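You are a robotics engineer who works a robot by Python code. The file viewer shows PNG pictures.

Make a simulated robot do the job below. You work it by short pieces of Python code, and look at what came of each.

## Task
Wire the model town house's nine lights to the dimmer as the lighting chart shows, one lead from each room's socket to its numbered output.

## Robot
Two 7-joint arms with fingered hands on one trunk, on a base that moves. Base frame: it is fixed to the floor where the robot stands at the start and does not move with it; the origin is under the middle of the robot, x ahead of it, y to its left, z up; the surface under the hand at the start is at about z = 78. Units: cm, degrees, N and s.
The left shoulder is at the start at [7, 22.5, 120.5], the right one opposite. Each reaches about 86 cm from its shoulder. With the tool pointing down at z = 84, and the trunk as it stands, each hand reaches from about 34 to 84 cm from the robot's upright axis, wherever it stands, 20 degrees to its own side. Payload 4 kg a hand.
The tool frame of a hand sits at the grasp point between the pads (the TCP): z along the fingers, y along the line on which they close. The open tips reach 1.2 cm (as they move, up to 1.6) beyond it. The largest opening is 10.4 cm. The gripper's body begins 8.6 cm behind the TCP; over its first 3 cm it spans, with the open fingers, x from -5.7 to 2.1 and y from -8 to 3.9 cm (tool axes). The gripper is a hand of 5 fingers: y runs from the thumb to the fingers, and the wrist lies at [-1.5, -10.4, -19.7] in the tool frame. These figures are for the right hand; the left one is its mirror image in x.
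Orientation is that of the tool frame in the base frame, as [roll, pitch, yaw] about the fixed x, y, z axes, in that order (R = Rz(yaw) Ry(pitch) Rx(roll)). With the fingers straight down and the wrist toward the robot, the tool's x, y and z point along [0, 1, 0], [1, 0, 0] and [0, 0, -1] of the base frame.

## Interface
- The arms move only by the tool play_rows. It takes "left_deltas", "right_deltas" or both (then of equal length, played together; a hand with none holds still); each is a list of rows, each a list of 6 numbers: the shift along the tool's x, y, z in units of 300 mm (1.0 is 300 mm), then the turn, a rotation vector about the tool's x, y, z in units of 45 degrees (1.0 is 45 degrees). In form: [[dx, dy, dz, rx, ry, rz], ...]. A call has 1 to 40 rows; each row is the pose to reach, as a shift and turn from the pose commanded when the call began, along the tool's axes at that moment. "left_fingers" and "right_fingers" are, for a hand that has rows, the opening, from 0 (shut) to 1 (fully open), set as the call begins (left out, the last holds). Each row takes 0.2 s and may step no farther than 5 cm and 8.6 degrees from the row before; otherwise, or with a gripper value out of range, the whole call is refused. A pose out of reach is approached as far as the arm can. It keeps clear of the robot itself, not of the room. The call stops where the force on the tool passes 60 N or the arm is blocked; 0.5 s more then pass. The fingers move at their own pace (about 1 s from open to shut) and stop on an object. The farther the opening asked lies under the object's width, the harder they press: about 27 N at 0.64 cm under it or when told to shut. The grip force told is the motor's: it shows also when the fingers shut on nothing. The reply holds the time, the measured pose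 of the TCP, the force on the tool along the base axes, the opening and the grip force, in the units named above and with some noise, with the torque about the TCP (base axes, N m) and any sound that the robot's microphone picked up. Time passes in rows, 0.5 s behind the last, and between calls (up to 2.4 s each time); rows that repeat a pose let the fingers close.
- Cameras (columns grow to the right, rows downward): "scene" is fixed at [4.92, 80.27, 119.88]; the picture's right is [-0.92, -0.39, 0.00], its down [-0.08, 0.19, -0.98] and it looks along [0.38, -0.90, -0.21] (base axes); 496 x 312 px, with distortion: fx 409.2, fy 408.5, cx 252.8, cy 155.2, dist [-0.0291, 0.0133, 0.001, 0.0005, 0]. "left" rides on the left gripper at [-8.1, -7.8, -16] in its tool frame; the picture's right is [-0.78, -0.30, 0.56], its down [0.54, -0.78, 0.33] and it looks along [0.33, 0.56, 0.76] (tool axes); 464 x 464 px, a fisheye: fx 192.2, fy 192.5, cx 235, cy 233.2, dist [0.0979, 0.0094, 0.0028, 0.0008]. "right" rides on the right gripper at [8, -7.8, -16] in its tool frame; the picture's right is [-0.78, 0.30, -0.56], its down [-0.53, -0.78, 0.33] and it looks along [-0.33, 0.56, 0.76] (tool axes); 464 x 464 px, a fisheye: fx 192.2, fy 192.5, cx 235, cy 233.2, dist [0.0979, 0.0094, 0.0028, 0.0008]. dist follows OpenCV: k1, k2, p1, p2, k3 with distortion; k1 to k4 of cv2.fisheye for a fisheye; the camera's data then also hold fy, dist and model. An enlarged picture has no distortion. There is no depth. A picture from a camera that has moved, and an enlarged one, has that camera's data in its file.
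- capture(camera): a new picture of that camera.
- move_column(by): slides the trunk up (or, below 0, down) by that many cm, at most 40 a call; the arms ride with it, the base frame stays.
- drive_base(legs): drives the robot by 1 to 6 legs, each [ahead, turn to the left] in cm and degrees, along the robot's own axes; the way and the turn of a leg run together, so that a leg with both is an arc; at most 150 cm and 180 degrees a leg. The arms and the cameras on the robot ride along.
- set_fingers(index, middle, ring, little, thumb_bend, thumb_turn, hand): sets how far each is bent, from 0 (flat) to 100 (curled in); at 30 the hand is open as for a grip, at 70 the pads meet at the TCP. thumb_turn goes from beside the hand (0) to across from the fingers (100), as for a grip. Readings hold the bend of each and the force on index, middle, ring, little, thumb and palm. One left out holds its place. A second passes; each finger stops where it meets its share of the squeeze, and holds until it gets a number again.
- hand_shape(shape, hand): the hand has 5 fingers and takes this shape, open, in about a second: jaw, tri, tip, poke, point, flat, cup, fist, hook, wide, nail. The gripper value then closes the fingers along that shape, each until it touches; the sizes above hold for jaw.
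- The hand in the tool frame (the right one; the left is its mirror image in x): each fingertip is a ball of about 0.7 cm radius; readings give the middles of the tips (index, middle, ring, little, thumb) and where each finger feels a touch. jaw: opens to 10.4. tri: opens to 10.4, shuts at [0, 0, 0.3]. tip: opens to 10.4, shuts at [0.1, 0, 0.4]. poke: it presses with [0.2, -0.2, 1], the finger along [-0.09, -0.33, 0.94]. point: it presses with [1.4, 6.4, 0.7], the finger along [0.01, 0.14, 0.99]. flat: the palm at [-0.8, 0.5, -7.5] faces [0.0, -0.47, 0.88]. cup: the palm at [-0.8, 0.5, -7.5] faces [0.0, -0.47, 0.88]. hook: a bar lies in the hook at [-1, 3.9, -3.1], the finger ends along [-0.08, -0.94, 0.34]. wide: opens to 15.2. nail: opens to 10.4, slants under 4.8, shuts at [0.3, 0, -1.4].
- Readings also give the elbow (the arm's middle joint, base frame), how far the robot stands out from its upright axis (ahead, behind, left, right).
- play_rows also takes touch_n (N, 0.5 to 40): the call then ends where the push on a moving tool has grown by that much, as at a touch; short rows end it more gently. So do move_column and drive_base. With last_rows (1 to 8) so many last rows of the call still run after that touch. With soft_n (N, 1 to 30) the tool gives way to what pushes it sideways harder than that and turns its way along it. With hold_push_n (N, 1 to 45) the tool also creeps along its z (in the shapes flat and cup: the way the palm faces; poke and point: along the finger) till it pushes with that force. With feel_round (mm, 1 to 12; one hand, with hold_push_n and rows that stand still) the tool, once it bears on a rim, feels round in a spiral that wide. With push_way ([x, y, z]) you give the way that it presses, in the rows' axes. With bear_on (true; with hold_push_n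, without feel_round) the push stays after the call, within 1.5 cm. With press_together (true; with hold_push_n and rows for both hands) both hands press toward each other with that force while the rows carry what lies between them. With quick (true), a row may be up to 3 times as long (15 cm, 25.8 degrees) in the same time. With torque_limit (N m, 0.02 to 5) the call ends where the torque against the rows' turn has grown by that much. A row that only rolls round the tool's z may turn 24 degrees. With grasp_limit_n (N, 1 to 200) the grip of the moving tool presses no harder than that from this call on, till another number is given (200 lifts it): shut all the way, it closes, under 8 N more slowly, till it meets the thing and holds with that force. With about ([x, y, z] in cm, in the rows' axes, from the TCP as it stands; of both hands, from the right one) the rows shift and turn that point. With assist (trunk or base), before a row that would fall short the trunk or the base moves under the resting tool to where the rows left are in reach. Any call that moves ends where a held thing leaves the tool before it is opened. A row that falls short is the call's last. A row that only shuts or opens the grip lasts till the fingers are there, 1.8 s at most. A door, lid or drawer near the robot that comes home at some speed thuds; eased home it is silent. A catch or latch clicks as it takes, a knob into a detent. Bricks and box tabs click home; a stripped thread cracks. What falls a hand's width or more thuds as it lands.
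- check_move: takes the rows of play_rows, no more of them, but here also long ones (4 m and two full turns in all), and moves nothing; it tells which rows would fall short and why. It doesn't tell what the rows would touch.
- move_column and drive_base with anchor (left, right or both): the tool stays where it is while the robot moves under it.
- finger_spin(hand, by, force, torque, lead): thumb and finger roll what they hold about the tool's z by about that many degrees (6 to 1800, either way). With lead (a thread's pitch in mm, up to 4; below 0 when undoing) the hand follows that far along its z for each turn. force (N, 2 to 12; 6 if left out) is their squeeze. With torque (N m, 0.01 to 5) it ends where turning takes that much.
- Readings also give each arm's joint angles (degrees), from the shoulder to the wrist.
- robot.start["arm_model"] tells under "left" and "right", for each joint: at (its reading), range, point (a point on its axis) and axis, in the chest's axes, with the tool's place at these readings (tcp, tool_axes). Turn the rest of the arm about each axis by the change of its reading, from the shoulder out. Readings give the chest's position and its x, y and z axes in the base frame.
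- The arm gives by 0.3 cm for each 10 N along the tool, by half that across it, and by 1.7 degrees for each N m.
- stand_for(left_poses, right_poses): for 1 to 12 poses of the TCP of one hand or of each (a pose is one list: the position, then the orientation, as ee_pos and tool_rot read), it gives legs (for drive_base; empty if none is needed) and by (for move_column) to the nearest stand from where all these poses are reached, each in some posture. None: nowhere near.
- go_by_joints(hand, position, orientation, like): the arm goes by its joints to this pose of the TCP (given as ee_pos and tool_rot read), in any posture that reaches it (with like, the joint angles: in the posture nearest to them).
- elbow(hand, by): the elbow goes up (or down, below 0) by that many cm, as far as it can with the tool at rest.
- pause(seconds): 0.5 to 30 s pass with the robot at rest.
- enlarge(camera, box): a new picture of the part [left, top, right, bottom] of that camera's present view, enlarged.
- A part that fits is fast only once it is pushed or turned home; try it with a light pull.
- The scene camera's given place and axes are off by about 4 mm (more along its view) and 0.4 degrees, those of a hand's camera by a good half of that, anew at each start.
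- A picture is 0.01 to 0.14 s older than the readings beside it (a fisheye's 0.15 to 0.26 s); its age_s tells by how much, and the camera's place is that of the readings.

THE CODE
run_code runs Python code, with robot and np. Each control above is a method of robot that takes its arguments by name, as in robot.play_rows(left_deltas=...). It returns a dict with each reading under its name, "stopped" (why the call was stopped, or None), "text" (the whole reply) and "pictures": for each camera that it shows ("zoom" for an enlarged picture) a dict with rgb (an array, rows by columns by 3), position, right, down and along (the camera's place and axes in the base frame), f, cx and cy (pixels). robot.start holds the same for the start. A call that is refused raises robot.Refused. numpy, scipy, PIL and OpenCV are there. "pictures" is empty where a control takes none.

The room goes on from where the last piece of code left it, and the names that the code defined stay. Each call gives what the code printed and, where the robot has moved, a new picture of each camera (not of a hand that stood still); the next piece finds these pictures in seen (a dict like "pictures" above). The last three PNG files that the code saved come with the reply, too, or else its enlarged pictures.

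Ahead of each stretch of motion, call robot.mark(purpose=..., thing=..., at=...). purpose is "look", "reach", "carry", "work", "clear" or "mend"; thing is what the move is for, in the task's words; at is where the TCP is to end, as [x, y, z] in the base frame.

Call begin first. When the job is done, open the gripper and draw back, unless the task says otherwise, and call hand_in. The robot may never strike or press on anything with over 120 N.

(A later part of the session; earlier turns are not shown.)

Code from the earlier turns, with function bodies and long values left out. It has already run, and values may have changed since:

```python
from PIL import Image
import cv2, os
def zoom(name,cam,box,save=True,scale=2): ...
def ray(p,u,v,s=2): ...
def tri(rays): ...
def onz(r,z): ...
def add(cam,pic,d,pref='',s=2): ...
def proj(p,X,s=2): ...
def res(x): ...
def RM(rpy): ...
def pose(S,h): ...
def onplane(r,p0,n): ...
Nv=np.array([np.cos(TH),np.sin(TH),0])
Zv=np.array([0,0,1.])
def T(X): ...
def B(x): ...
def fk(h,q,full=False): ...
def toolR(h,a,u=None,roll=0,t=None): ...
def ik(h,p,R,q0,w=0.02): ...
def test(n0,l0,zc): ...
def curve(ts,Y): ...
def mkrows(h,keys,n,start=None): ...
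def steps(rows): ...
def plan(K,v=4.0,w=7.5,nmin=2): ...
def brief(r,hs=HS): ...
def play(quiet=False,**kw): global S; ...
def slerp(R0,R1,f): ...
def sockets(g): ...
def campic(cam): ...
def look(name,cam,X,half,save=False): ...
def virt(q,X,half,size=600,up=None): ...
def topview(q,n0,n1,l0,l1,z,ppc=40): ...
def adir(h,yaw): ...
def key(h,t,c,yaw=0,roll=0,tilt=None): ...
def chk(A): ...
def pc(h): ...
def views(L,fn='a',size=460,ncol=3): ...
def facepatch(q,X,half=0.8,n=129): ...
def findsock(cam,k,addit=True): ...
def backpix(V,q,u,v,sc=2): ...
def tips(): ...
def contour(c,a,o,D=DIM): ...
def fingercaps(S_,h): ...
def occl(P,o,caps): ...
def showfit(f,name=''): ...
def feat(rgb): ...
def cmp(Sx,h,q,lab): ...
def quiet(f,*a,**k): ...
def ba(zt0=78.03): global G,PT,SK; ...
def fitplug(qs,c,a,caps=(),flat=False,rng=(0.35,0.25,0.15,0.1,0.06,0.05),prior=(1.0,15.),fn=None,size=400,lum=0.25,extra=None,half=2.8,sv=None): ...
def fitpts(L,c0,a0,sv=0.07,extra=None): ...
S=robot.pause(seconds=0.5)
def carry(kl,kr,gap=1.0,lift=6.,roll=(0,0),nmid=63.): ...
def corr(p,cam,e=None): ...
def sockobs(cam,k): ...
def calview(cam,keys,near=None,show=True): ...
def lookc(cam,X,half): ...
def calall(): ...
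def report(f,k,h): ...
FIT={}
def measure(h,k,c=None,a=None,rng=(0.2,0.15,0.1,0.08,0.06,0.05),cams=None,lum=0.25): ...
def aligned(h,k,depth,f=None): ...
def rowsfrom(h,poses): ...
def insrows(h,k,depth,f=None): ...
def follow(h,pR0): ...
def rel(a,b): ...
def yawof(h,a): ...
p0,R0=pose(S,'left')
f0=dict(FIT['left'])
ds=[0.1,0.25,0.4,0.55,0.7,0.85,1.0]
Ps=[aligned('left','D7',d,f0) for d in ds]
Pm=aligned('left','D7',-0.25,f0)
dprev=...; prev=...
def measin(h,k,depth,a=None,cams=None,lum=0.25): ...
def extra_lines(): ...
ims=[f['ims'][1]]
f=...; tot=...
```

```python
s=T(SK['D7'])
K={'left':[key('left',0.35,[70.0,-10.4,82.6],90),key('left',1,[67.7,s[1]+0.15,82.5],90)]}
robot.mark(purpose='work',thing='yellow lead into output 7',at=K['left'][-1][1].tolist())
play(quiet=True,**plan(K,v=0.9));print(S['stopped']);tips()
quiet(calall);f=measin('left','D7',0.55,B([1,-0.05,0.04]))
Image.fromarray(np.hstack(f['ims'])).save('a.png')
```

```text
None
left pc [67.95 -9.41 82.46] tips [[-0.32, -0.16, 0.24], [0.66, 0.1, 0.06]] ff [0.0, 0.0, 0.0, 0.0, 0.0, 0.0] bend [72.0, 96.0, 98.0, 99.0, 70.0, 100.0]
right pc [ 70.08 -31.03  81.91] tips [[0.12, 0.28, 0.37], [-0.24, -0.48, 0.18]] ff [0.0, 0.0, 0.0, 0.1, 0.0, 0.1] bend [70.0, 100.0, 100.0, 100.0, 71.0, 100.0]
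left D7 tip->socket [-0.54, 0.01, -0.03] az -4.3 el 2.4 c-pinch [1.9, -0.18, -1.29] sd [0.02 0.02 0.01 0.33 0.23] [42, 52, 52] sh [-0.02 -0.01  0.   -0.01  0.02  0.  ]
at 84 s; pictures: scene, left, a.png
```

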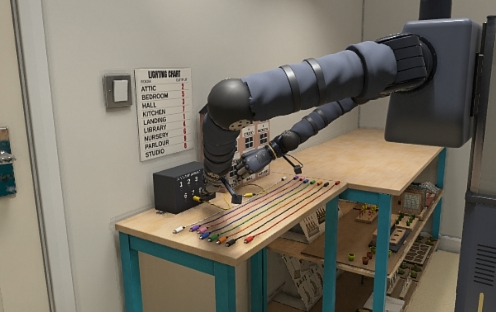

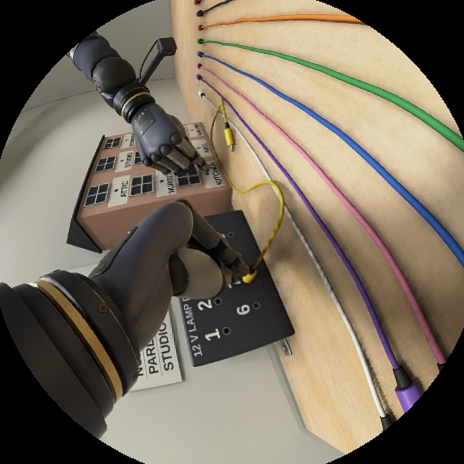

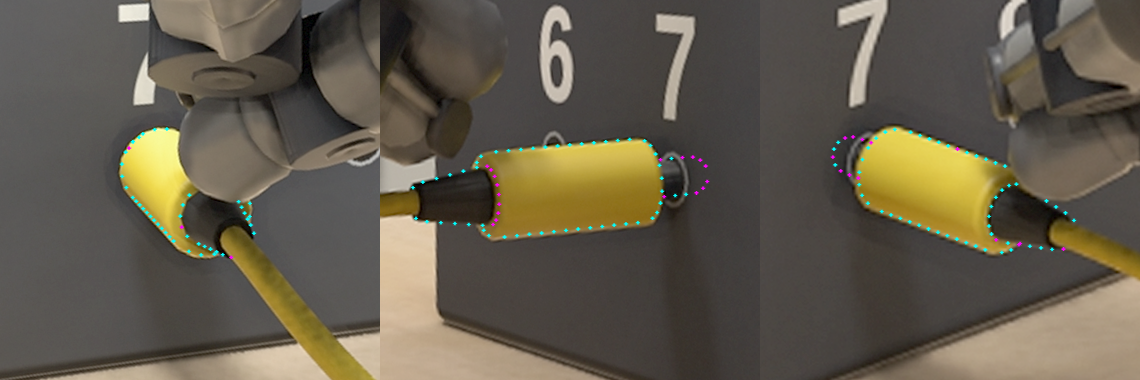

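```python
rear=T(f['c']-1.2*f['a'])
K={'left':[key('left',0.35,[67.6,rear[1]+0.08,82.3],90),key('left',1,[rear[0]-1.05,rear[1]+0.08,rear[2]+0.0],90)]}
play(quiet=True,**plan(K,v=0.5),left_fingers=0.085,grasp_limit_n=14);print(S['stopped']);tips()
ims=[];tot=0
for i in range(7):
    R=pose(S,'left')[1];a=T(f['a'])
    v=np.array([0.5,-0.03,0.0]) if i==0 else np.array([0.3,np.clip(a[1]*1.0,-.06,.06),np.clip(a[2]*1.0+0.05,-.1,.12)]);tot+=v[0]
    row=np.r_[R.T@B(v)/30,0,0,0]
    play(quiet=True,left_deltas=([(row*0.3).tolist()] if i==0 else [])+[row.tolist()]*3,**({'left_fingers':0.035} if i==0 else {}))
    print('%.2f'%tot,v,S['stopped'],'pc',T(pc('left')),'F',T(S['left_mean force']),S['left_finger forces'][::4],S.get('left_touch'),np.array(S['left_fingertips'])[[0,4]].tolist(),extra_lines())
    quiet(calall);f=measin('left','D7',f['depth']+0.05,f['a']);ims.append(f['ims'][1])
    if f['depth']>0.9 or S['stopped'] or abs(f['a'][2])>0.15 or extra_lines() or -T(S['left_mean force'])[0]>20:break
Image.fromarray(np.hstack(ims[-3:]+[f['ims'][0]])).save('a.png')
```

```text
None
left pc [67.32 -9.31 80.95] tips [[-0.14, 1.17, 0.38], [-0.02, -1.21, 0.27]] ff [0.1, 0.0, 0.0, 0.1, 0.0, 0.1] bend [66.0, 93.0, 95.0, 96.0, 67.0, 100.0]
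right pc [ 70.08 -31.01  81.91] tips [[0.12, 0.28, 0.37], [-0.24, -0.48, 0.18]] ff [0.0, 0.1, 0.0, 0.1, 0.0, 0.0] bend [70.0, 100.0, 100.0, 100.0, 71.0, 100.0]
0.50 [ 0.5  -0.03  0.  ] None pc [68.01 -9.47 81.21] F [-1.98  0.48 -0.03] [7.3, 9.0] [[-0.11, 0.3, 0.32], None, None, None, [0.06, -0.23, 0.15]] [[-0.33, 0.64, 0.4], [-0.06, -0.69, 0.25]] []
left D7 tip->socket [-0.54, 0.02, 0.0] az -2.2 el -0.9 c-pinch [1.84, -0.2, 0.04] sd [0.03 0.05 0.02 1.84 0.62] [0, 35, 27] sh [-0.   -0.    0.   -0.    0.01 -0.  ]
0.80 [ 0.3  -0.04  0.03] None pc [68.01 -9.51 81.18] F [-6.41  0.2  -0.38] [6.4, 6.7] [[0.01, 0.31, 0.29], None, None, None, [0.08, -0.17, 0.28]] [[-0.13, 0.83, 0.23], [-0.19, -0.82, 0.18]] []
left D7 tip->socket [-0.55, 0.01, 0.01] az -1.3 el -0.7 c-pinch [1.83, -0.19, 0.06] sd [0.03 0.05 0.02 1.93 0.65] [0, 33, 23] sh [-0.   -0.    0.   -0.    0.01  0.01]
1.10 [ 0.3  -0.02  0.04] None pc [68.07 -9.5  81.08] F [-8.14  0.29  0.48] [6.9, 6.7] [[0.03, 0.29, 0.31], None, None, None, [-0.01, -0.33, 0.18]] [[-0.15, 0.81, 0.25], [-0.17, -0.79, 0.28]] []
left D7 tip->socket [-0.56, 0.02, 0.0] az -2.2 el -0.2 c-pinch [1.79, -0.17, 0.14] sd [0.03 0.05 0.02 1.9  0.66] [0, 32, 25] sh [-0.    0.    0.   -0.    0.01  0.01]
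1.40 [ 0.3  -0.04  0.05] None pc [68.44 -9.7  81.06] F [-7.51  0.13 -0.78] [5.5, 3.5] [[0.25, 0.41, 0.42], None, None, None, [0.24, -0.33, 0.34]] [[-0.05, 0.76, 0.27], [-0.19, -0.76, 0.33]] []
left D7 tip->socket [-0.59, 0.02, 0.02] az -2.0 el -4.9 c-pinch [1.45, 0.03, 0.32] sd [0.03 0.04 0.02 1.39 0.82] [1, 28, 24] sh [-0.    0.    0.   -0.01  0.01 -0.01]
1.70 [ 0.3  -0.04 -0.04] None pc [68.67 -9.85 80.94] F [-9.23  0.09  0.32] [8.4, 6.3] [[0.09, 0.13, 0.28], None, None, None, [0.1, -0.15, 0.07]] [[-0.24, 0.46, 0.19], [-0.29, -0.52, 0.18]] []
left D7 tip->socket [-0.59, 0.0, 0.04] az -0.2 el -6.8 c-pinch [1.24, 0.12, 0.5] sd [0.03 0.05 0.02 2.06 0.72] [0, 29, 26] sh [ 0.   -0.    0.   -0.01  0.01 -0.01]
2.00 [ 0.3  -0.   -0.07] None pc [69.44 -9.66 80.97] F [-2.53 -0.58  0.06] [3.0, 2.2] [[0.2, 0.64, 0.31], None, None, None, [0.07, -0.4, 0.03]] [[-0.14, 0.99, 0.4], [-0.19, -0.84, 0.28]] []
left D7 tip->socket [-0.59, 0.01, 0.05] az -1.5 el -8.0 c-pinch [0.47, -0.03, 0.5] sd [0.03 0.02 0.02 0.84 0.46] [11, 18, 12] sh [-0.01 -0.02 -0.    0.01  0.02 -0.01]
2.30 [ 0.3  -0.03 -0.09] None pc [69.71 -9.77 81.1 ] F [-2.92 -0.01  0.03] [2.5, 2.8] [[0.13, 0.48, 0.3], None, None, None, [-0.04, -0.4, 0.09]] [[-0.14, 0.99, 0.4], [-0.21, -0.99, 0.31]] []
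left D7 tip->socket [-0.58, 0.01, 0.08] az -1.4 el -9.1 c-pinch [0.19, 0.08, 0.38] sd [0.03 0.02 0.02 0.79 0.44] [13, 14, 8] sh [-0.    0.02  0.   -0.01  0.01 -0.  ]
at 94 s; pictures: scene, left, a.png
```

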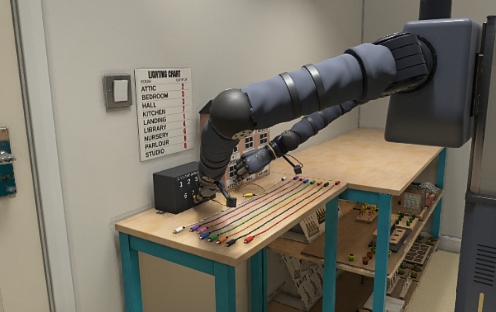

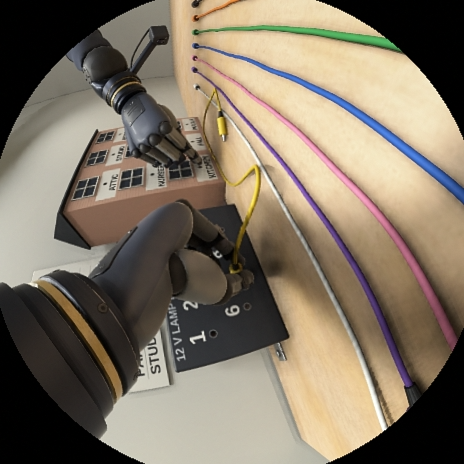

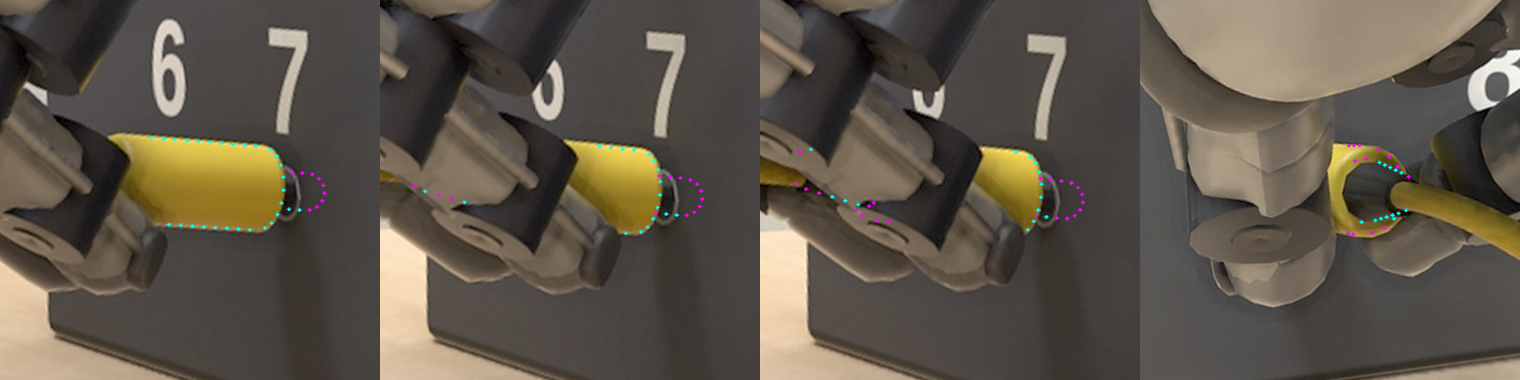

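```python
s=T(SK['D7']);c0=T(pc('left'))
K={'left':[key('left',0.2,c0+[-0.15,0,0.05],90),key('left',1,[67.75,s[1]+0.05,s[2]+0.15],90)]}
play(quiet=True,**plan(K,v=0.6),left_fingers=0.155);print(S['stopped']);tips()
quiet(calall);f=measin('left','D7',0.58,B([1,-0.03,-0.03]))
print('rear',T(f['c']-1.2*f['a']))
Image.fromarray(np.hstack(f['ims'])).save('a.png')
```

```text
None
left pc [67.82 -9.59 81.28] tips [[0.0, 1.51, 0.38], [-0.05, -1.75, 0.26]] ff [0.0, 0.1, 0.1, 0.1, 0.0, 0.0] bend [63.0, 93.0, 95.0, 97.0, 64.0, 100.0]
right pc [ 70.13 -31.15  81.91] tips [[0.12, 0.28, 0.37], [-0.24, -0.48, 0.18]] ff [0.0, 0.0, 0.0, 0.1, 0.1, 0.0] bend [70.0, 100.0, 100.0, 100.0, 71.0, 100.0]
left D7 tip->socket [-0.56, -0.0, 0.0] az -0.1 el -3.5 c-pinch [2.04, -0.14, 0.08] sd [0.03 0.02 0.02 0.82 0.48] [21, 29, 20] sh [ 0.01 -0.01 -0.   -0.01 -0.01  0.  ]
rear [68.66 -9.73 81.42]
at 96 s; pictures: scene, left, a.png
```

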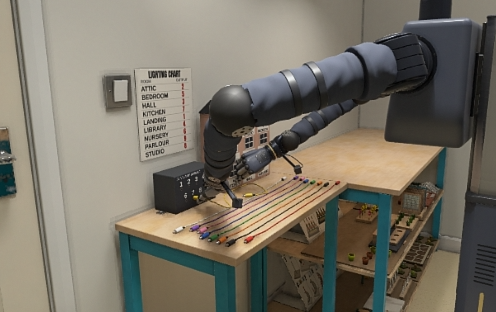

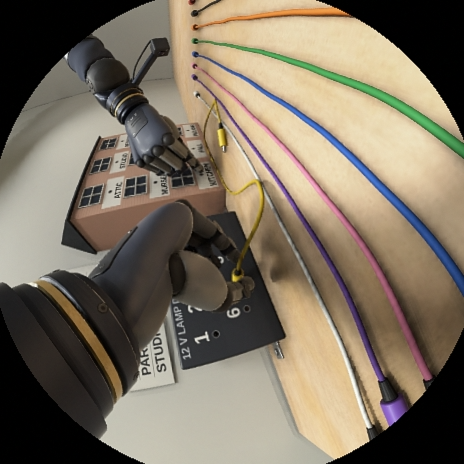

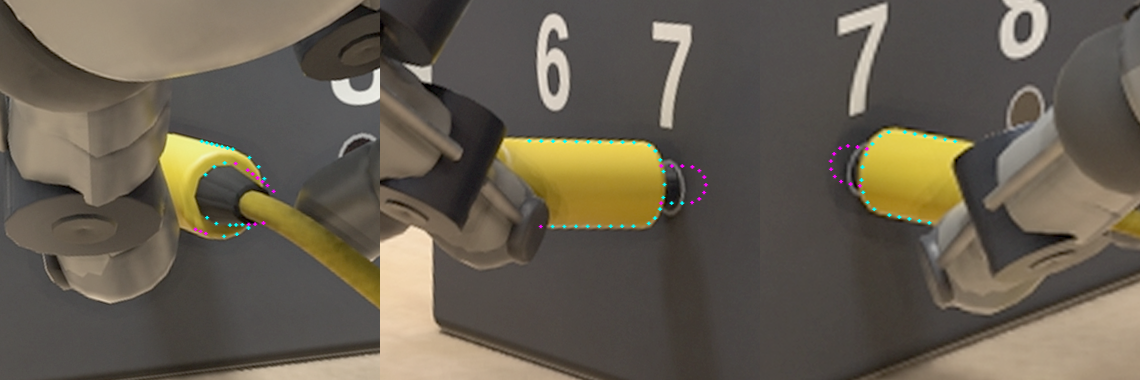

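```python
def drawtips(f,h):
    p,R=pose(S,h);ft=np.array(S[h+'_fingertips'])[[0,4]];out=[]
    for V,im in zip(f['Vs'],f['ims']):
        im=im.copy()
        for x,r in zip(ft,(0.66,0.74)):
            X=p+R@x;u=proj(V,X,1);rr=V['f']*r/np.linalg.norm(X-V['position'])
            cv2.circle(im,(int(u[0]*8),int(u[1]*8)),int(rr*8),(255,60,60),1,cv2.LINE_AA,3)
        out.append(im)
    return out
Image.fromarray(np.hstack(drawtips(f,'left'))).save('a.png')
```

```text
at 96 s; pictures: a.png
```

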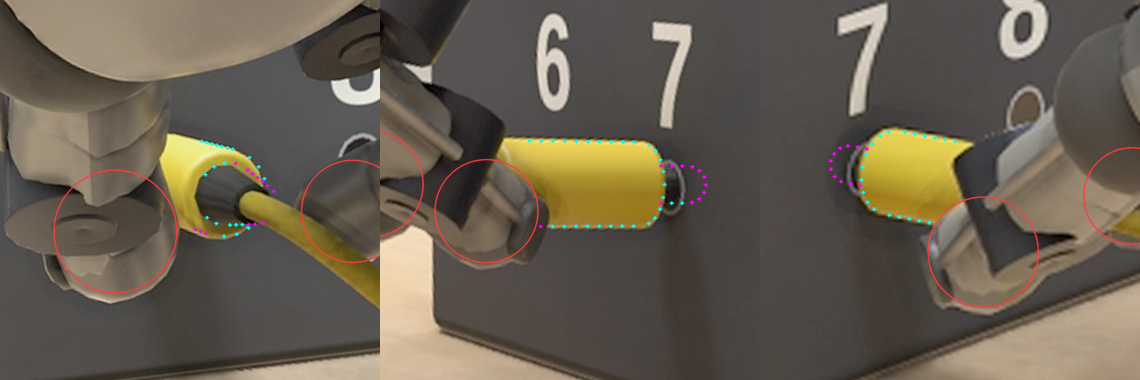

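```python
PCAM={}
def camreg(h):
    q=lookc(h,pc(h),3);P=corr(q,h);return P['position'],np.array([P['right'],P['down'],P['along']]).T
o,M=camreg('left');PCAM['left']=M.T@(pc('left')+B([0,0.01,-0.09])-o);print(PCAM)
def pcv(h):
    o,M=camreg(h);return o+M@PCAM[h]
def relrows(h,vs):
    R=pose(S,h)[1];return [np.r_[R.T@B(v)/30,0,0,0].tolist() for v in vs]
rear=T(f['c']-1.2*f['a']);d=rear-T(pcv('left'))+[0,0,0.04];print(d)
play(quiet=True,left_deltas=relrows('left',[[0,d[1],d[2]*.6],[0.05,d[1],d[2]],[d[0]-0.6,d[1],d[2]],[d[0]-0.4,d[1],d[2]],[d[0]-0.2,d[1],d[2]],[d[0]-0.1,d[1],d[2]],[d[0]-0.1,d[1],d[2]],[d[0]-0.1,d[1],d[2]]]),left_fingers=0.07,grasp_limit_n=14)
def stat(h):print(S['stopped'],'pc',T(pc(h)),'F',T(S.get(h+'_mean force',S[h+'_wrist_force'])),S[h+'_finger forces'][::4],[x for x in (S.get(h+'_touch') or []) if x],np.array(S[h+'_fingertips'])[[0,4]].tolist(),extra_lines())
stat('left');quiet(calall);f=measin('left','D7',0.58,f['a']);print('rear-pinch',T(f['c']-1.2*f['a']-pcv('left')))
Image.fromarray(np.hstack(drawtips(f,'left'))).save('a.png')
```

```text
{'left': array([ 0.64,  3.71, 19.49])}
[ 0.85 -0.15  0.28]
None pc [68.38 -9.82 81.54] F [-5.61  0.17  0.11] [7.6, 8.0] [[-0.15, 0.38, 0.23], [-0.21, -0.28, 0.29]] [[-0.15, 0.65, 0.27], [-0.11, -0.8, 0.26]] []
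left D7 tip->socket [-0.58, 0.0, 0.01] az 0.5 el -1.5 c-pinch [1.49, 0.06, -0.28] sd [0.03 0.04 0.02 1.47 0.53] [2, 30, 25] sh [-0.   -0.    0.    0.    0.01  0.  ]
rear-pinch [ 0.47  0.12 -0.1 ]
at 98 s; pictures: scene, left, a.png
```

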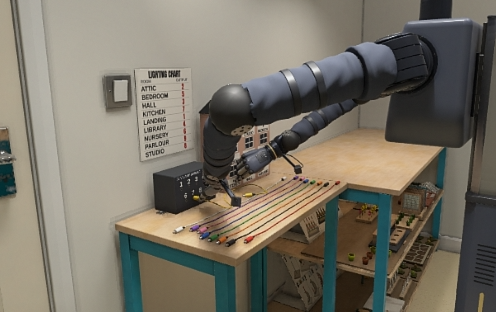

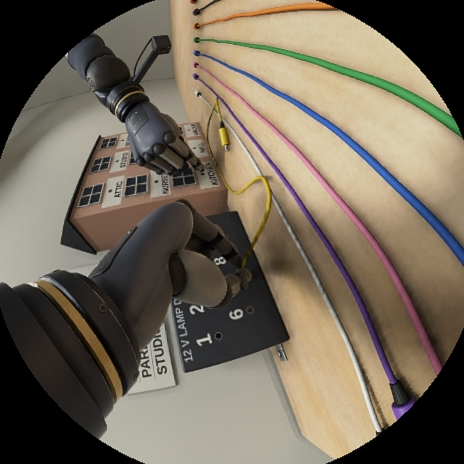

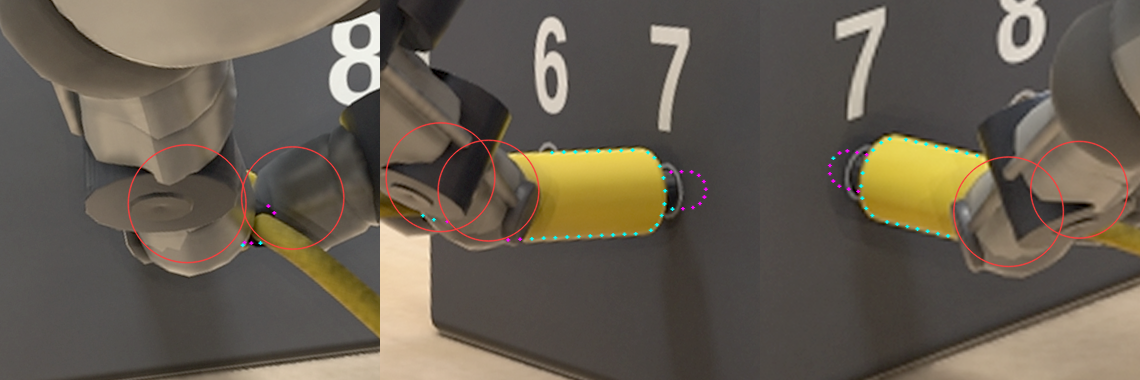

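```python
ims=[]
for i in range(5):
    a=T(f['a']);v=np.array([0.3,np.clip(a[1]*1.5+0.03,-.08,.08),np.clip(a[2]*1.5+0.07,-.05,.12)])
    play(quiet=True,left_deltas=relrows('left',[v]*3));print(v,end=' ');stat('left')
    quiet(calall);f=measin('left','D7',f['depth']+0.08,f['a']);print('   rear-pinch',T(f['c']-1.2*f['a']-pcv('left')));ims.append(drawtips(f,'left')[1])
    if f['depth']>0.9 or S['stopped'] or abs(f['a'][2])>0.1 or extra_lines() or -T(S['left_mean force'])[0]>22 or T(f['c']-1.2*f['a']-pcv('left'))[0]<0.05:break
Image.fromarray(np.hstack(ims[-3:]+[f['ims'][0]])).save('a.png')
```

```text
[0.3  0.04 0.03] None pc [68.52 -9.75 81.5 ] F [-5.77  0.1   0.38] [4.0, 3.4] [[-0.08, 0.43, 0.71], [-0.21, -0.42, 0.59]] [[-0.09, 0.69, 0.38], [-0.21, -0.93, 0.18]] []
left D7 tip->socket [-0.59, 0.0, -0.03] az -0.2 el 2.6 c-pinch [1.37, 0.02, -0.35] sd [0.03 0.02 0.02 0.73 0.39] [6, 37, 22] sh [-0.   -0.01 -0.    0.    0.   -0.01]
   rear-pinch [ 0.29  0.1  -0.38]
[0.3  0.02 0.12] None pc [69.18 -9.71 81.67] F [-1.15 -0.12  1.1 ] [0.6, 0.7] [[-0.32, 0.53, 0.65], [-0.2, -0.45, 0.6]] [[-0.01, 1.08, 0.56], [-0.04, -1.08, 0.34]] []
left D7 tip->socket [-0.54, 0.02, -0.04] az -0.3 el 4.9 c-pinch [0.66, -0.04, -0.59] sd [0.02 0.02 0.01 0.5  0.31] [33, 44, 27] sh [ 0.01  0.02  0.   -0.01 -0.01 -0.03]
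   rear-pinch [-0.43  0.05 -0.65]
at 100 s; pictures: scene, left, a.png
```

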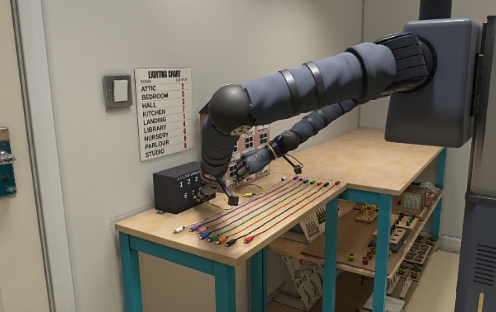

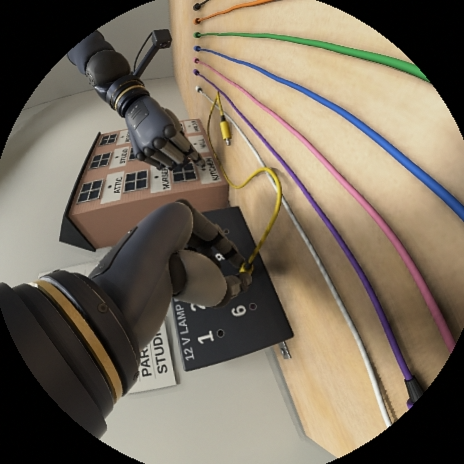

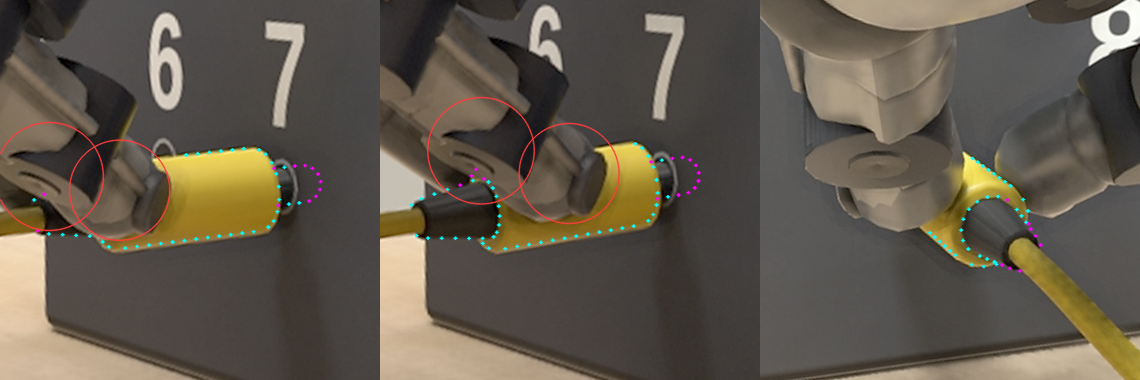

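```python
rear=T(f['c']-1.2*f['a']);print(rear)
tgt=np.array([rear[0]-0.62,rear[1],rear[2]+0.08]);d=tgt-T(pcv('left'))
play(quiet=True,left_deltas=relrows('left',[d*w for w in(0.0,0.3,0.7,1,1)]),left_fingers=0.155);stat('left')
quiet(calall);f=measin('left','D7',0.55,f['a']);rp=T(f['c']-1.2*f['a']-pcv('left'));print('   rear-pinch',rp)
d=rp-[0.62,0,0.0]
play(quiet=True,left_deltas=relrows('left',[d]*5),left_fingers=0,grasp_limit_n=7.5);stat('left')
quiet(calall);f=measin('left','D7',0.55,f['a']);rp=T(f['c']-1.2*f['a']-pcv('left'));print('   rear-pinch',rp)
Image.fromarray(np.hstack(drawtips(f,'left'))).save('a.png')
```

```text
[68.65 -9.74 80.98]
None pc [68.01 -9.49 81.19] F [-0.44 -0.38  0.8 ] [0.0, 0.0] [] [[-0.07, 1.57, 0.44], [0.04, -1.63, 0.3]] []
left D7 tip->socket [-0.58, 0.0, -0.06] az 0.7 el 5.5 c-pinch [1.87, -0.28, -0.11] sd [0.03 0.02 0.02 0.66 0.49] [32, 28, 15] sh [ 0.01  0.    0.   -0.01 -0.   -0.  ]
   rear-pinch [ 0.65 -0.16 -0.09]
None pc [68.11 -9.7  80.95] F [-0.38 -0.2   0.  ] [7.3, 7.1] [[-0.14, 0.11, 0.55], [0.06, -0.5, 0.41]] [[-0.19, 0.59, 0.48], [0.0, -0.96, 0.28]] []
left D7 tip->socket [-0.58, 0.03, -0.02] az -2.9 el 2.6 c-pinch [1.78, 0.04, 0.19] sd [0.03 0.03 0.02 1.   0.65] [3, 30, 21] sh [-0.    0.    0.01 -0.    0.01  0.  ]
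   rear-pinch [0.55 0.2  0.17]
at 103 s; pictures: scene, left, a.png
```

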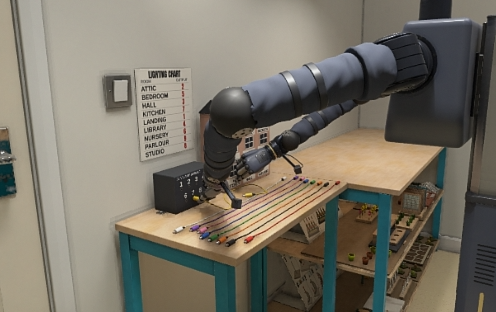

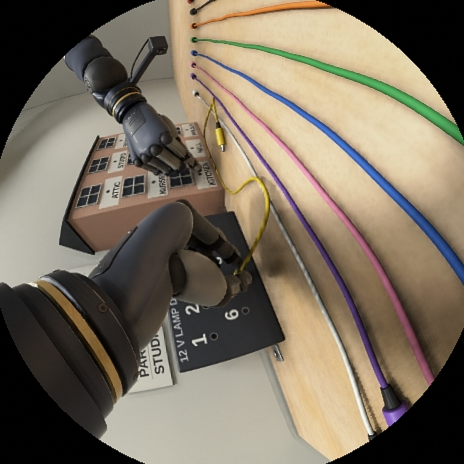

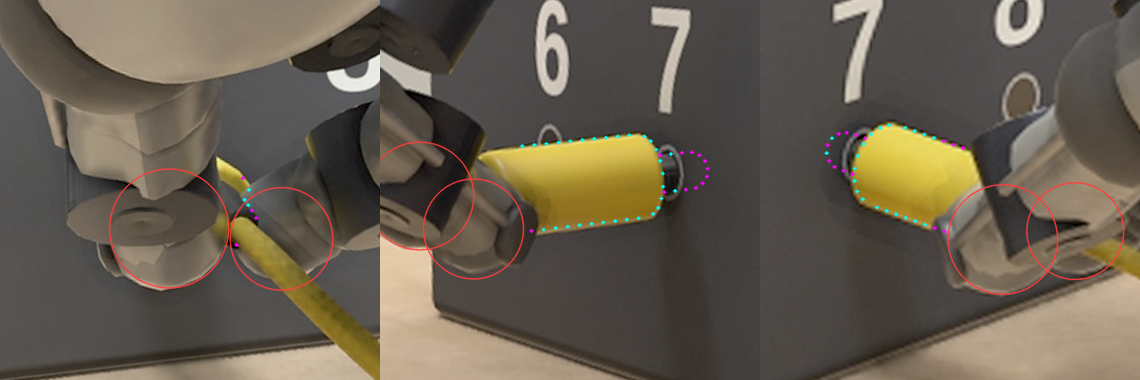

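```python
ims=[]
for i in range(6):
    a=T(f['a']);v=np.array([0.35,np.clip(a[1]*1.5+0.02,-.08,.08),np.clip(a[2]*1.5+0.06,-.05,.14)])
    play(quiet=True,left_deltas=relrows('left',[v]*3));print(v,end=' ');stat('left')
    quiet(calall);f=measin('left','D7',f['depth']+0.08,f['a']);rp=T(f['c']-1.2*f['a']-pcv('left'));print('   rear-pinch',rp);ims.append(drawtips(f,'left')[1])
    if f['depth']>0.9 or S['stopped'] or abs(f['a'][2])>0.1 or extra_lines() or -T(S['left_mean force'])[0]>22 or rp[0]<0.0:break
Image.fromarray(np.hstack(ims[-3:]+[drawtips(f,'left')[0]])).save('a.png')
```

```text
[ 0.35 -0.06  0.13] None pc [68.24 -9.85 81.14] F [-4.5  -0.31 -0.7 ] [8.4, 8.1] [[-0.02, 0.11, 0.43], [-0.1, -0.47, 0.39]] [[-0.19, 0.59, 0.48], [-0.13, -0.93, 0.33]] []
left D7 tip->socket [-0.59, 0.02, -0.01] az -2.3 el 1.5 c-pinch [1.65, 0.19, 0.04] sd [0.03 0.05 0.02 1.95 0.8 ] [0, 29, 24] sh [ 0.    0.    0.   -0.    0.01  0.  ]
   rear-pinch [0.53 0.25 0.06]
[ 0.35 -0.04  0.1 ] None pc [68.37 -9.96 81.19] F [-8.18  0.39  0.11] [9.2, 9.6] [[-0.11, 0.09, 0.49], [-0.11, -0.48, 0.37]] [[-0.19, 0.59, 0.48], [-0.16, -1.06, 0.26]] []
left D7 tip->socket [-0.59, 0.01, 0.0] az -0.8 el 0.9 c-pinch [1.52, 0.24, -0.01] sd [0.03 0.03 0.02 1.23 0.7 ] [2, 27, 22] sh [-0.   -0.    0.    0.01  0.01  0.  ]
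   rear-pinch [0.43 0.31 0.03]
[ 0.35 -0.    0.08] None pc [68.73 -9.91 81.28] F [-8.34 -0.48 -0.66] [10.0, 9.2] [[-0.13, 0.2, 0.45], [-0.07, -0.5, 0.34]] [[-0.19, 0.59, 0.48], [-0.16, -1.06, 0.26]] ['heard: snap']
left D7 tip->socket [-0.91, 0.04, 0.01] az -3.0 el -0.9 c-pinch [1.48, 0.25, -0.04] sd [0.03 0.03 0.02 1.22 0.85] [1, 25, 21] sh [ 0. -0. -0.  0. -0.  0.]
   rear-pinch [ 0.41  0.34 -0.  ]
at 106 s; pictures: scene, left, a.png
```

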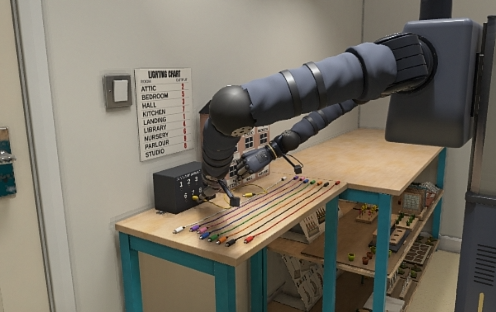

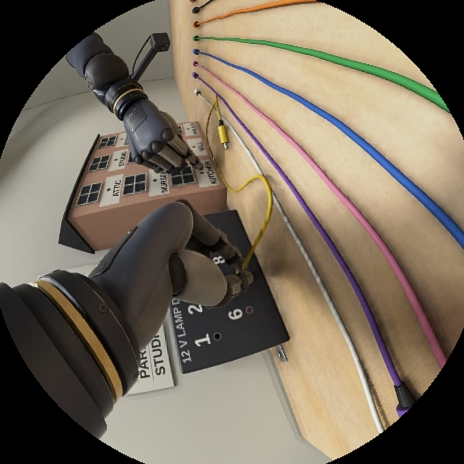

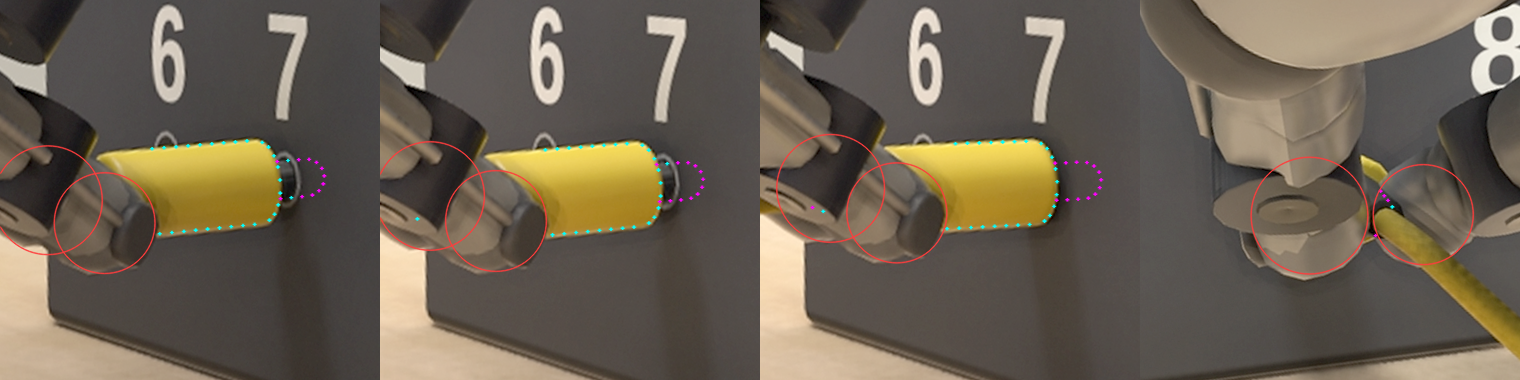

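```python
X=B([64.5,-27,78.7]);ims=[];Vs=[]
for cam in('left','right','scene'):
    q=lookc(cam,X,7);V=virt(q,X,5,400);Vs.append(V);ims.append((255*(V['rgb']/255.)**0.8).astype(np.uint8))
Image.fromarray(np.hstack(ims)).save('a.png')
```

```text
at 106 s; pictures: a.png
```

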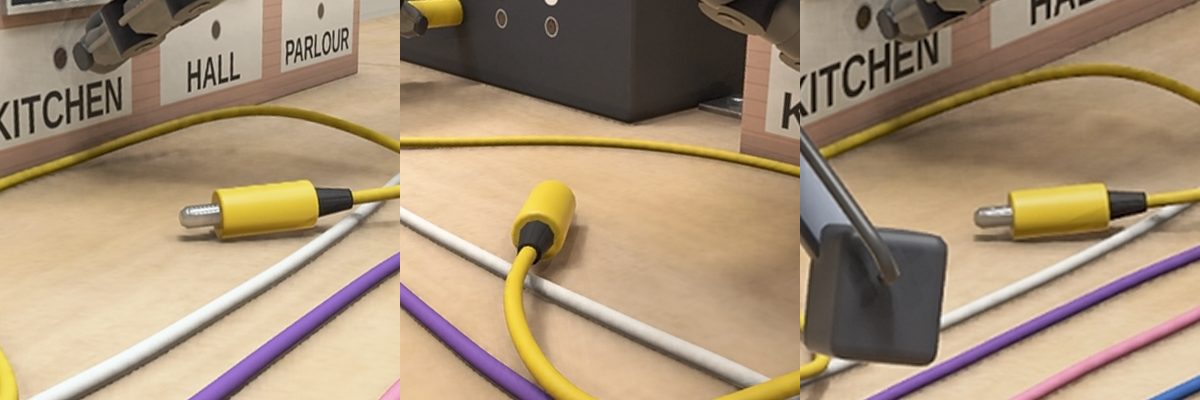

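```python
V=Vs
g=fitpts([(V[0],-2.2,351,198),(V[0],-1.2,315,202),(V[0],1.89,190,216),(V[1],-2.2,130,251),(V[1],-1.2,138,233),(V[2],-2.2,345,201),(V[2],-1.2,307,205),(V[2],1.89,184,217)],X,B([0.75,0.66,0]),sv=0.03);showfit(g)
fr=measure('right','KITCHEN',g['c'],g['a'],rng=(0.15,0.1,0.08,0.06));showfit(fr)
Image.fromarray(np.hstack(fr['ims'])).save('a.png')
```

```text
c [ 62.73 -27.06  78.74] az 42.9 el -3.0 sd [0.03 0.05 0.02 1.24 0.49] 8 0.72
right KITCHEN tip->socket [7.14, -5.36, 2.83] az 42.9 el -2.4 c-pinch [-7.33, 4.06, -3.26] sd [0.02 0.03 0.02 0.31 0.22] [57, 59, 59] sh [-0.   -0.    0.    0.01 -0.01 -0.03]
 c [ 62.74 -27.03  78.69] az 42.9 el -2.4 sd [0.02 0.03 0.02 0.31 0.22] [57, 59, 59] 0.26
at 106 s; pictures: a.png
```

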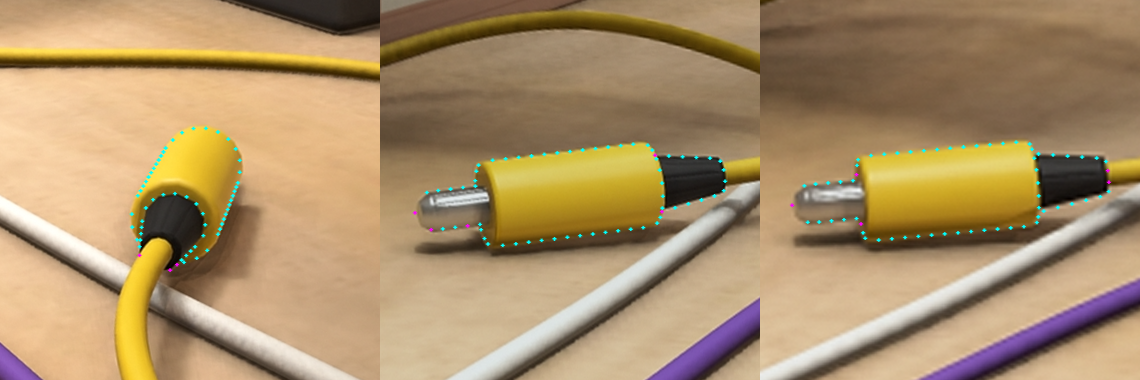

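```python
c0=T(pc('left'));c=T(fr['c']-0.4*fr['a']);yw=yawof('right',fr['a']);print(c,yw)
K={'left':[key('left',0.15,c0+[-0.45,0,-0.05],90),key('left',0.5,c0+[-1.6,0,1.6],90),key('left',1,[64,-6,85],85)],
   'right':[key('right',0.45,[66,-29.8,83],105),key('right',1,[c[0],c[1],80.8],yw)]}
A=plan(K,v=2)
if chk(A):
    robot.mark(purpose='mend',thing='right plug of the yellow lead',at=K['right'][-1][1].tolist())
    play(**A,left_fingers=0.155,right_fingers=0.155)
    calall()
    fr=measure('right','KITCHEN',fr['c'],fr['a'],rng=(0.25,0.15,0.1,0.08,0.06));showfit(fr)
    tv=topview(lookc('right',fr['c'],6),58.5,68,-32,-22.5,78.2,40)
    Image.fromarray(np.hstack(drawtips(fr,'right')+[tv[:380]])).save('a.png')
```

```text
[ 62.45 -27.3   78.71] 132.8912185204554
9 rows; every row is in reach
t 107.9 stopped: None
  left T [63.96 -6.16 85.27] rot [-179.5, -50.5, -4.4] F [-0.13  0.18 -0.3 ] w 1.62 g 0.0 q [84.2, 56.5, -122.9, 103.1, -28.8, -14.2, 50.1]
  right T [ 62.31 -27.46  81.09] rot [-179.8, 49.8, -146.5] F [ 0.79  0.13 -0.1 ] w 1.72 g 0.1 q [68.6, 25.4, -101.7, 66.7, -28.4, 39.0, 22.2]
  > left joints allow a turn about the tool's z of: [20.0, -250.0]
  > right joints allow a turn about the tool's z of: [130.0, -180.0]
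scene D1(-0.01,-0.03) D2(0.00,-0.02) D3(-0.01,-0.02) D4(-0.01,-0.02) D6(-0.00,-0.01) HALL(-0.03,-0.00) LAND(-0.01,-0.02) LIBR(-0.01,-0.01) res 0.1
left D2(0.08,-0.05) D5(0.07,-0.07) D6(0.09,-0.05) D8(0.08,-0.06) D9(0.08,-0.07) KITC(0.09,-0.11) HALL(0.15,-0.12) NURS(0.06,-0.11) LAND(0.11,-0.13) res 0.2
right KITC(-0.06,0.03) NURS(-0.02,0.02) res 0.4
right KITCHEN tip->socket [7.13, -5.35, 2.84] az 42.7 el -2.6 c-pinch [0.21, 0.27, -2.18] sd [0.02 0.03 0.02 0.31 0.22] [64, 56, 11] sh [-0.02  0.01  0.01 -0.   -0.04 -0.03]
 c [ 62.74 -27.03  78.68] az 42.7 el -2.6 sd [0.02 0.03 0.02 0.31 0.22] [64, 56, 11] 0.36
at 108 s; pictures: scene, right, left, a.png
```

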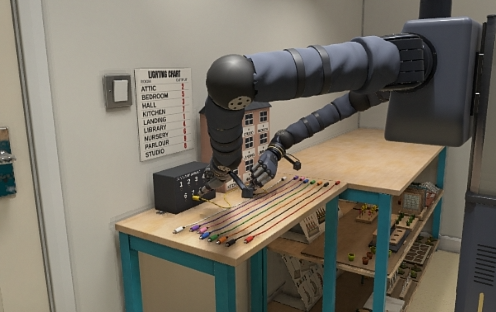

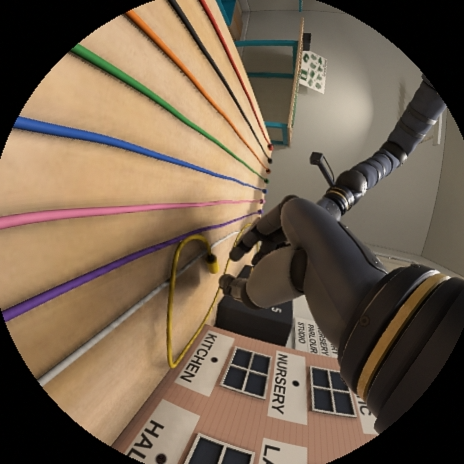

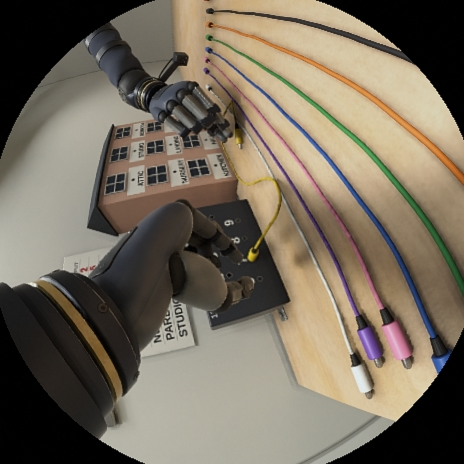

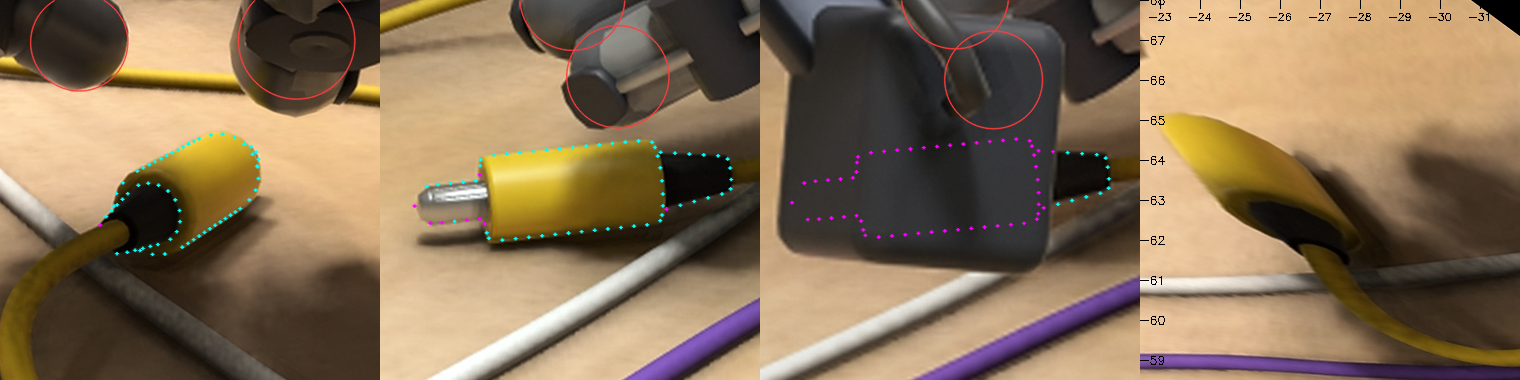

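```python
o,M=camreg('right');PCAM['right']=M.T@(pc('right')+B([0,0,-0.04])-o);print(PCAM)
a=fr['a'].copy();a[2]=0;a/=np.linalg.norm(a);tg=fr['c']-0.35*a-0.06*np.cross(Zv,a);d=T(tg-pcv('right'));d[2]=78.8-T(pcv('right'))[2];print(d)
play(quiet=True,right_deltas=relrows('right',[[d[0],d[1],d[2]*w] for w in(0.2,0.55,0.85,1)]),right_fingers=0.135);stat('right')
play(quiet=True,right_deltas=[[0]*6]*5,right_fingers=0,grasp_limit_n=5);stat('right')
quiet(calall);fr=measure('right','KITCHEN',fr['c'],fr['a'],rng=(0.25,0.15,0.1,0.08,0.06));print('c-pinch',T(fr['c']-pcv('right')))
Image.fromarray(np.hstack(drawtips(fr,'right'))).save('a.png')
```

```text
{'left': array([ 0.64,  3.71, 19.49]), 'right': array([-0.35,  3.55, 19.28])}
[-0.01 -0.01 -2.02]
None pc [ 62.54 -27.24  79.03] F [0.07 0.21 3.  ] [1.9, 0.4] [[0.27, 1.48, 1.21], [0.29, -1.9, 1.18]] [[0.07, 1.35, 0.44], [-0.03, -1.51, 0.27]] []
None pc [ 62.48 -27.2   79.07] F [-0.59  0.26  3.18] [8.2, 4.8] [[0.18, 1.07, 0.76], [0.09, -0.51, 0.36]] [[0.04, 1.16, 0.49], [0.02, -1.06, 0.29]] []
right KITCHEN tip->socket [7.28, -5.43, 2.8] az 40.6 el -0.3 c-pinch [0.06, 0.31, -0.43] sd [0.03 0.04 0.02 1.17 0.5 ] [40, 24, 1] sh [ 0.   -0.    0.01  0.    0.    0.  ]
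c-pinch [ 0.04  0.25 -0.23]
at 111 s; pictures: scene, right, a.png
```

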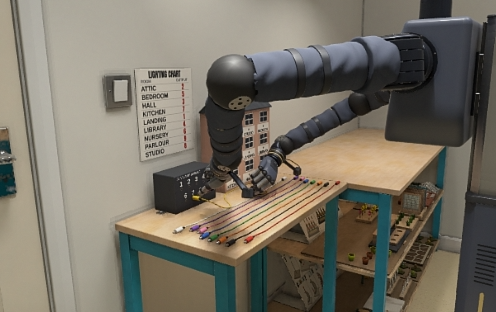

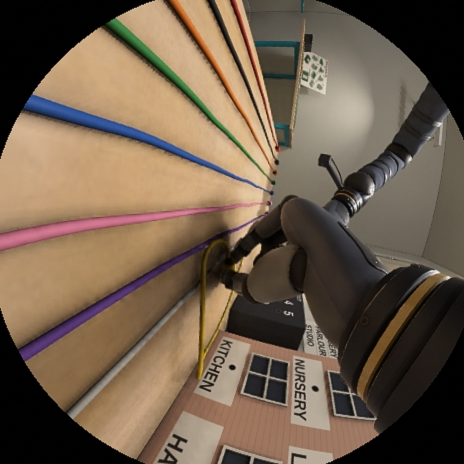

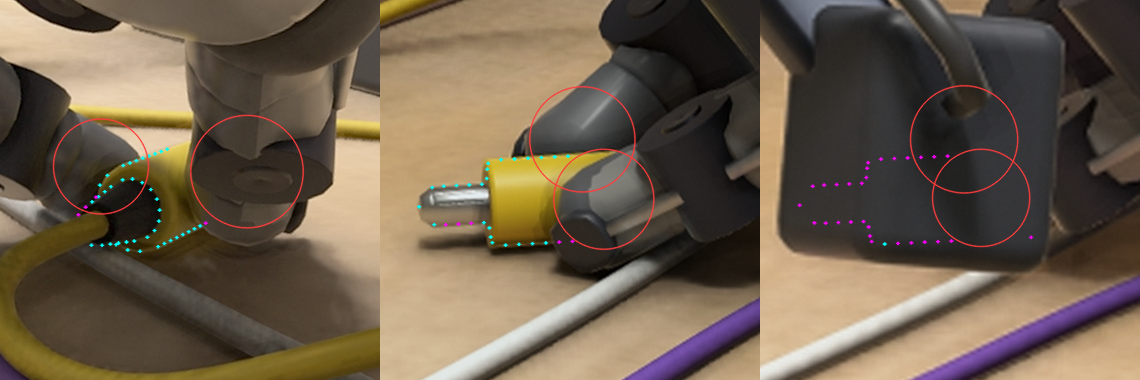

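```python
p0,R0=pose(S,'right');p1,R1=aligned('right','KITCHEN',-0.5)
K={'right':[(0.25,p0+B([0.3,0,2.0]),slerp(R0,R1,0.1)),(0.78,p1+B([-1.0,0.3,0.3]),slerp(R0,R1,0.92)),(1,p1,R1)]}
A=plan(K,v=2.0)
robot.mark(purpose='carry',thing='yellow lead to the Kitchen socket',at=p1.tolist())
play(quiet=True,**A,right_fingers=0,grasp_limit_n=8);stat('right')
calall()
fr=measure('right','KITCHEN',*follow('right',(p0,R0)),rng=(0.3,0.2,0.15,0.1,0.08,0.06,0.05));print('c-pinch',T(fr['c']-pcv('right')))
Image.fromarray(np.hstack(fr['ims'])).save('a.png')
```

```text
None pc [ 68.43 -31.26  81.49] F [ 0.07 -1.    0.8 ] [4.5, 4.3] [[0.23, 0.55, 0.54], [0.12, -0.49, 0.4]] [[0.13, 1.16, 0.45], [0.02, -1.06, 0.29]] []
scene D1(-0.01,-0.03) D2(0.00,-0.02) D3(-0.01,-0.02) D4(-0.01,-0.02) D6(-0.00,-0.01) LAND(-0.01,-0.02) LIBR(-0.01,-0.01) res 0.1
left D2(0.12,-0.03) D5(0.12,-0.05) D6(0.14,-0.04) D8(0.13,-0.05) D9(0.13,-0.06) KITC(0.17,-0.08) NURS(0.13,-0.10) res 0.2
right D8(-0.35,0.21) D9(-0.29,0.21) D1(-0.45,0.16) D2(-0.41,0.17) D3(-0.35,0.18) HALL(-0.15,0.22) LAND(-0.14,0.23) res 0.2
right KITCHEN tip->socket [0.73, -0.01, 0.25] az 3.3 el -2.1 c-pinch [0.16, 0.23, -0.23] sd [0.03 0.03 0.02 0.89 0.5 ] [43, 26, 6] sh [-0.01  0.02  0.   -0.02  0.   -0.02]
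c-pinch [ 0.17  0.13 -0.27]
at 113 s; pictures: scene, right, a.png
```

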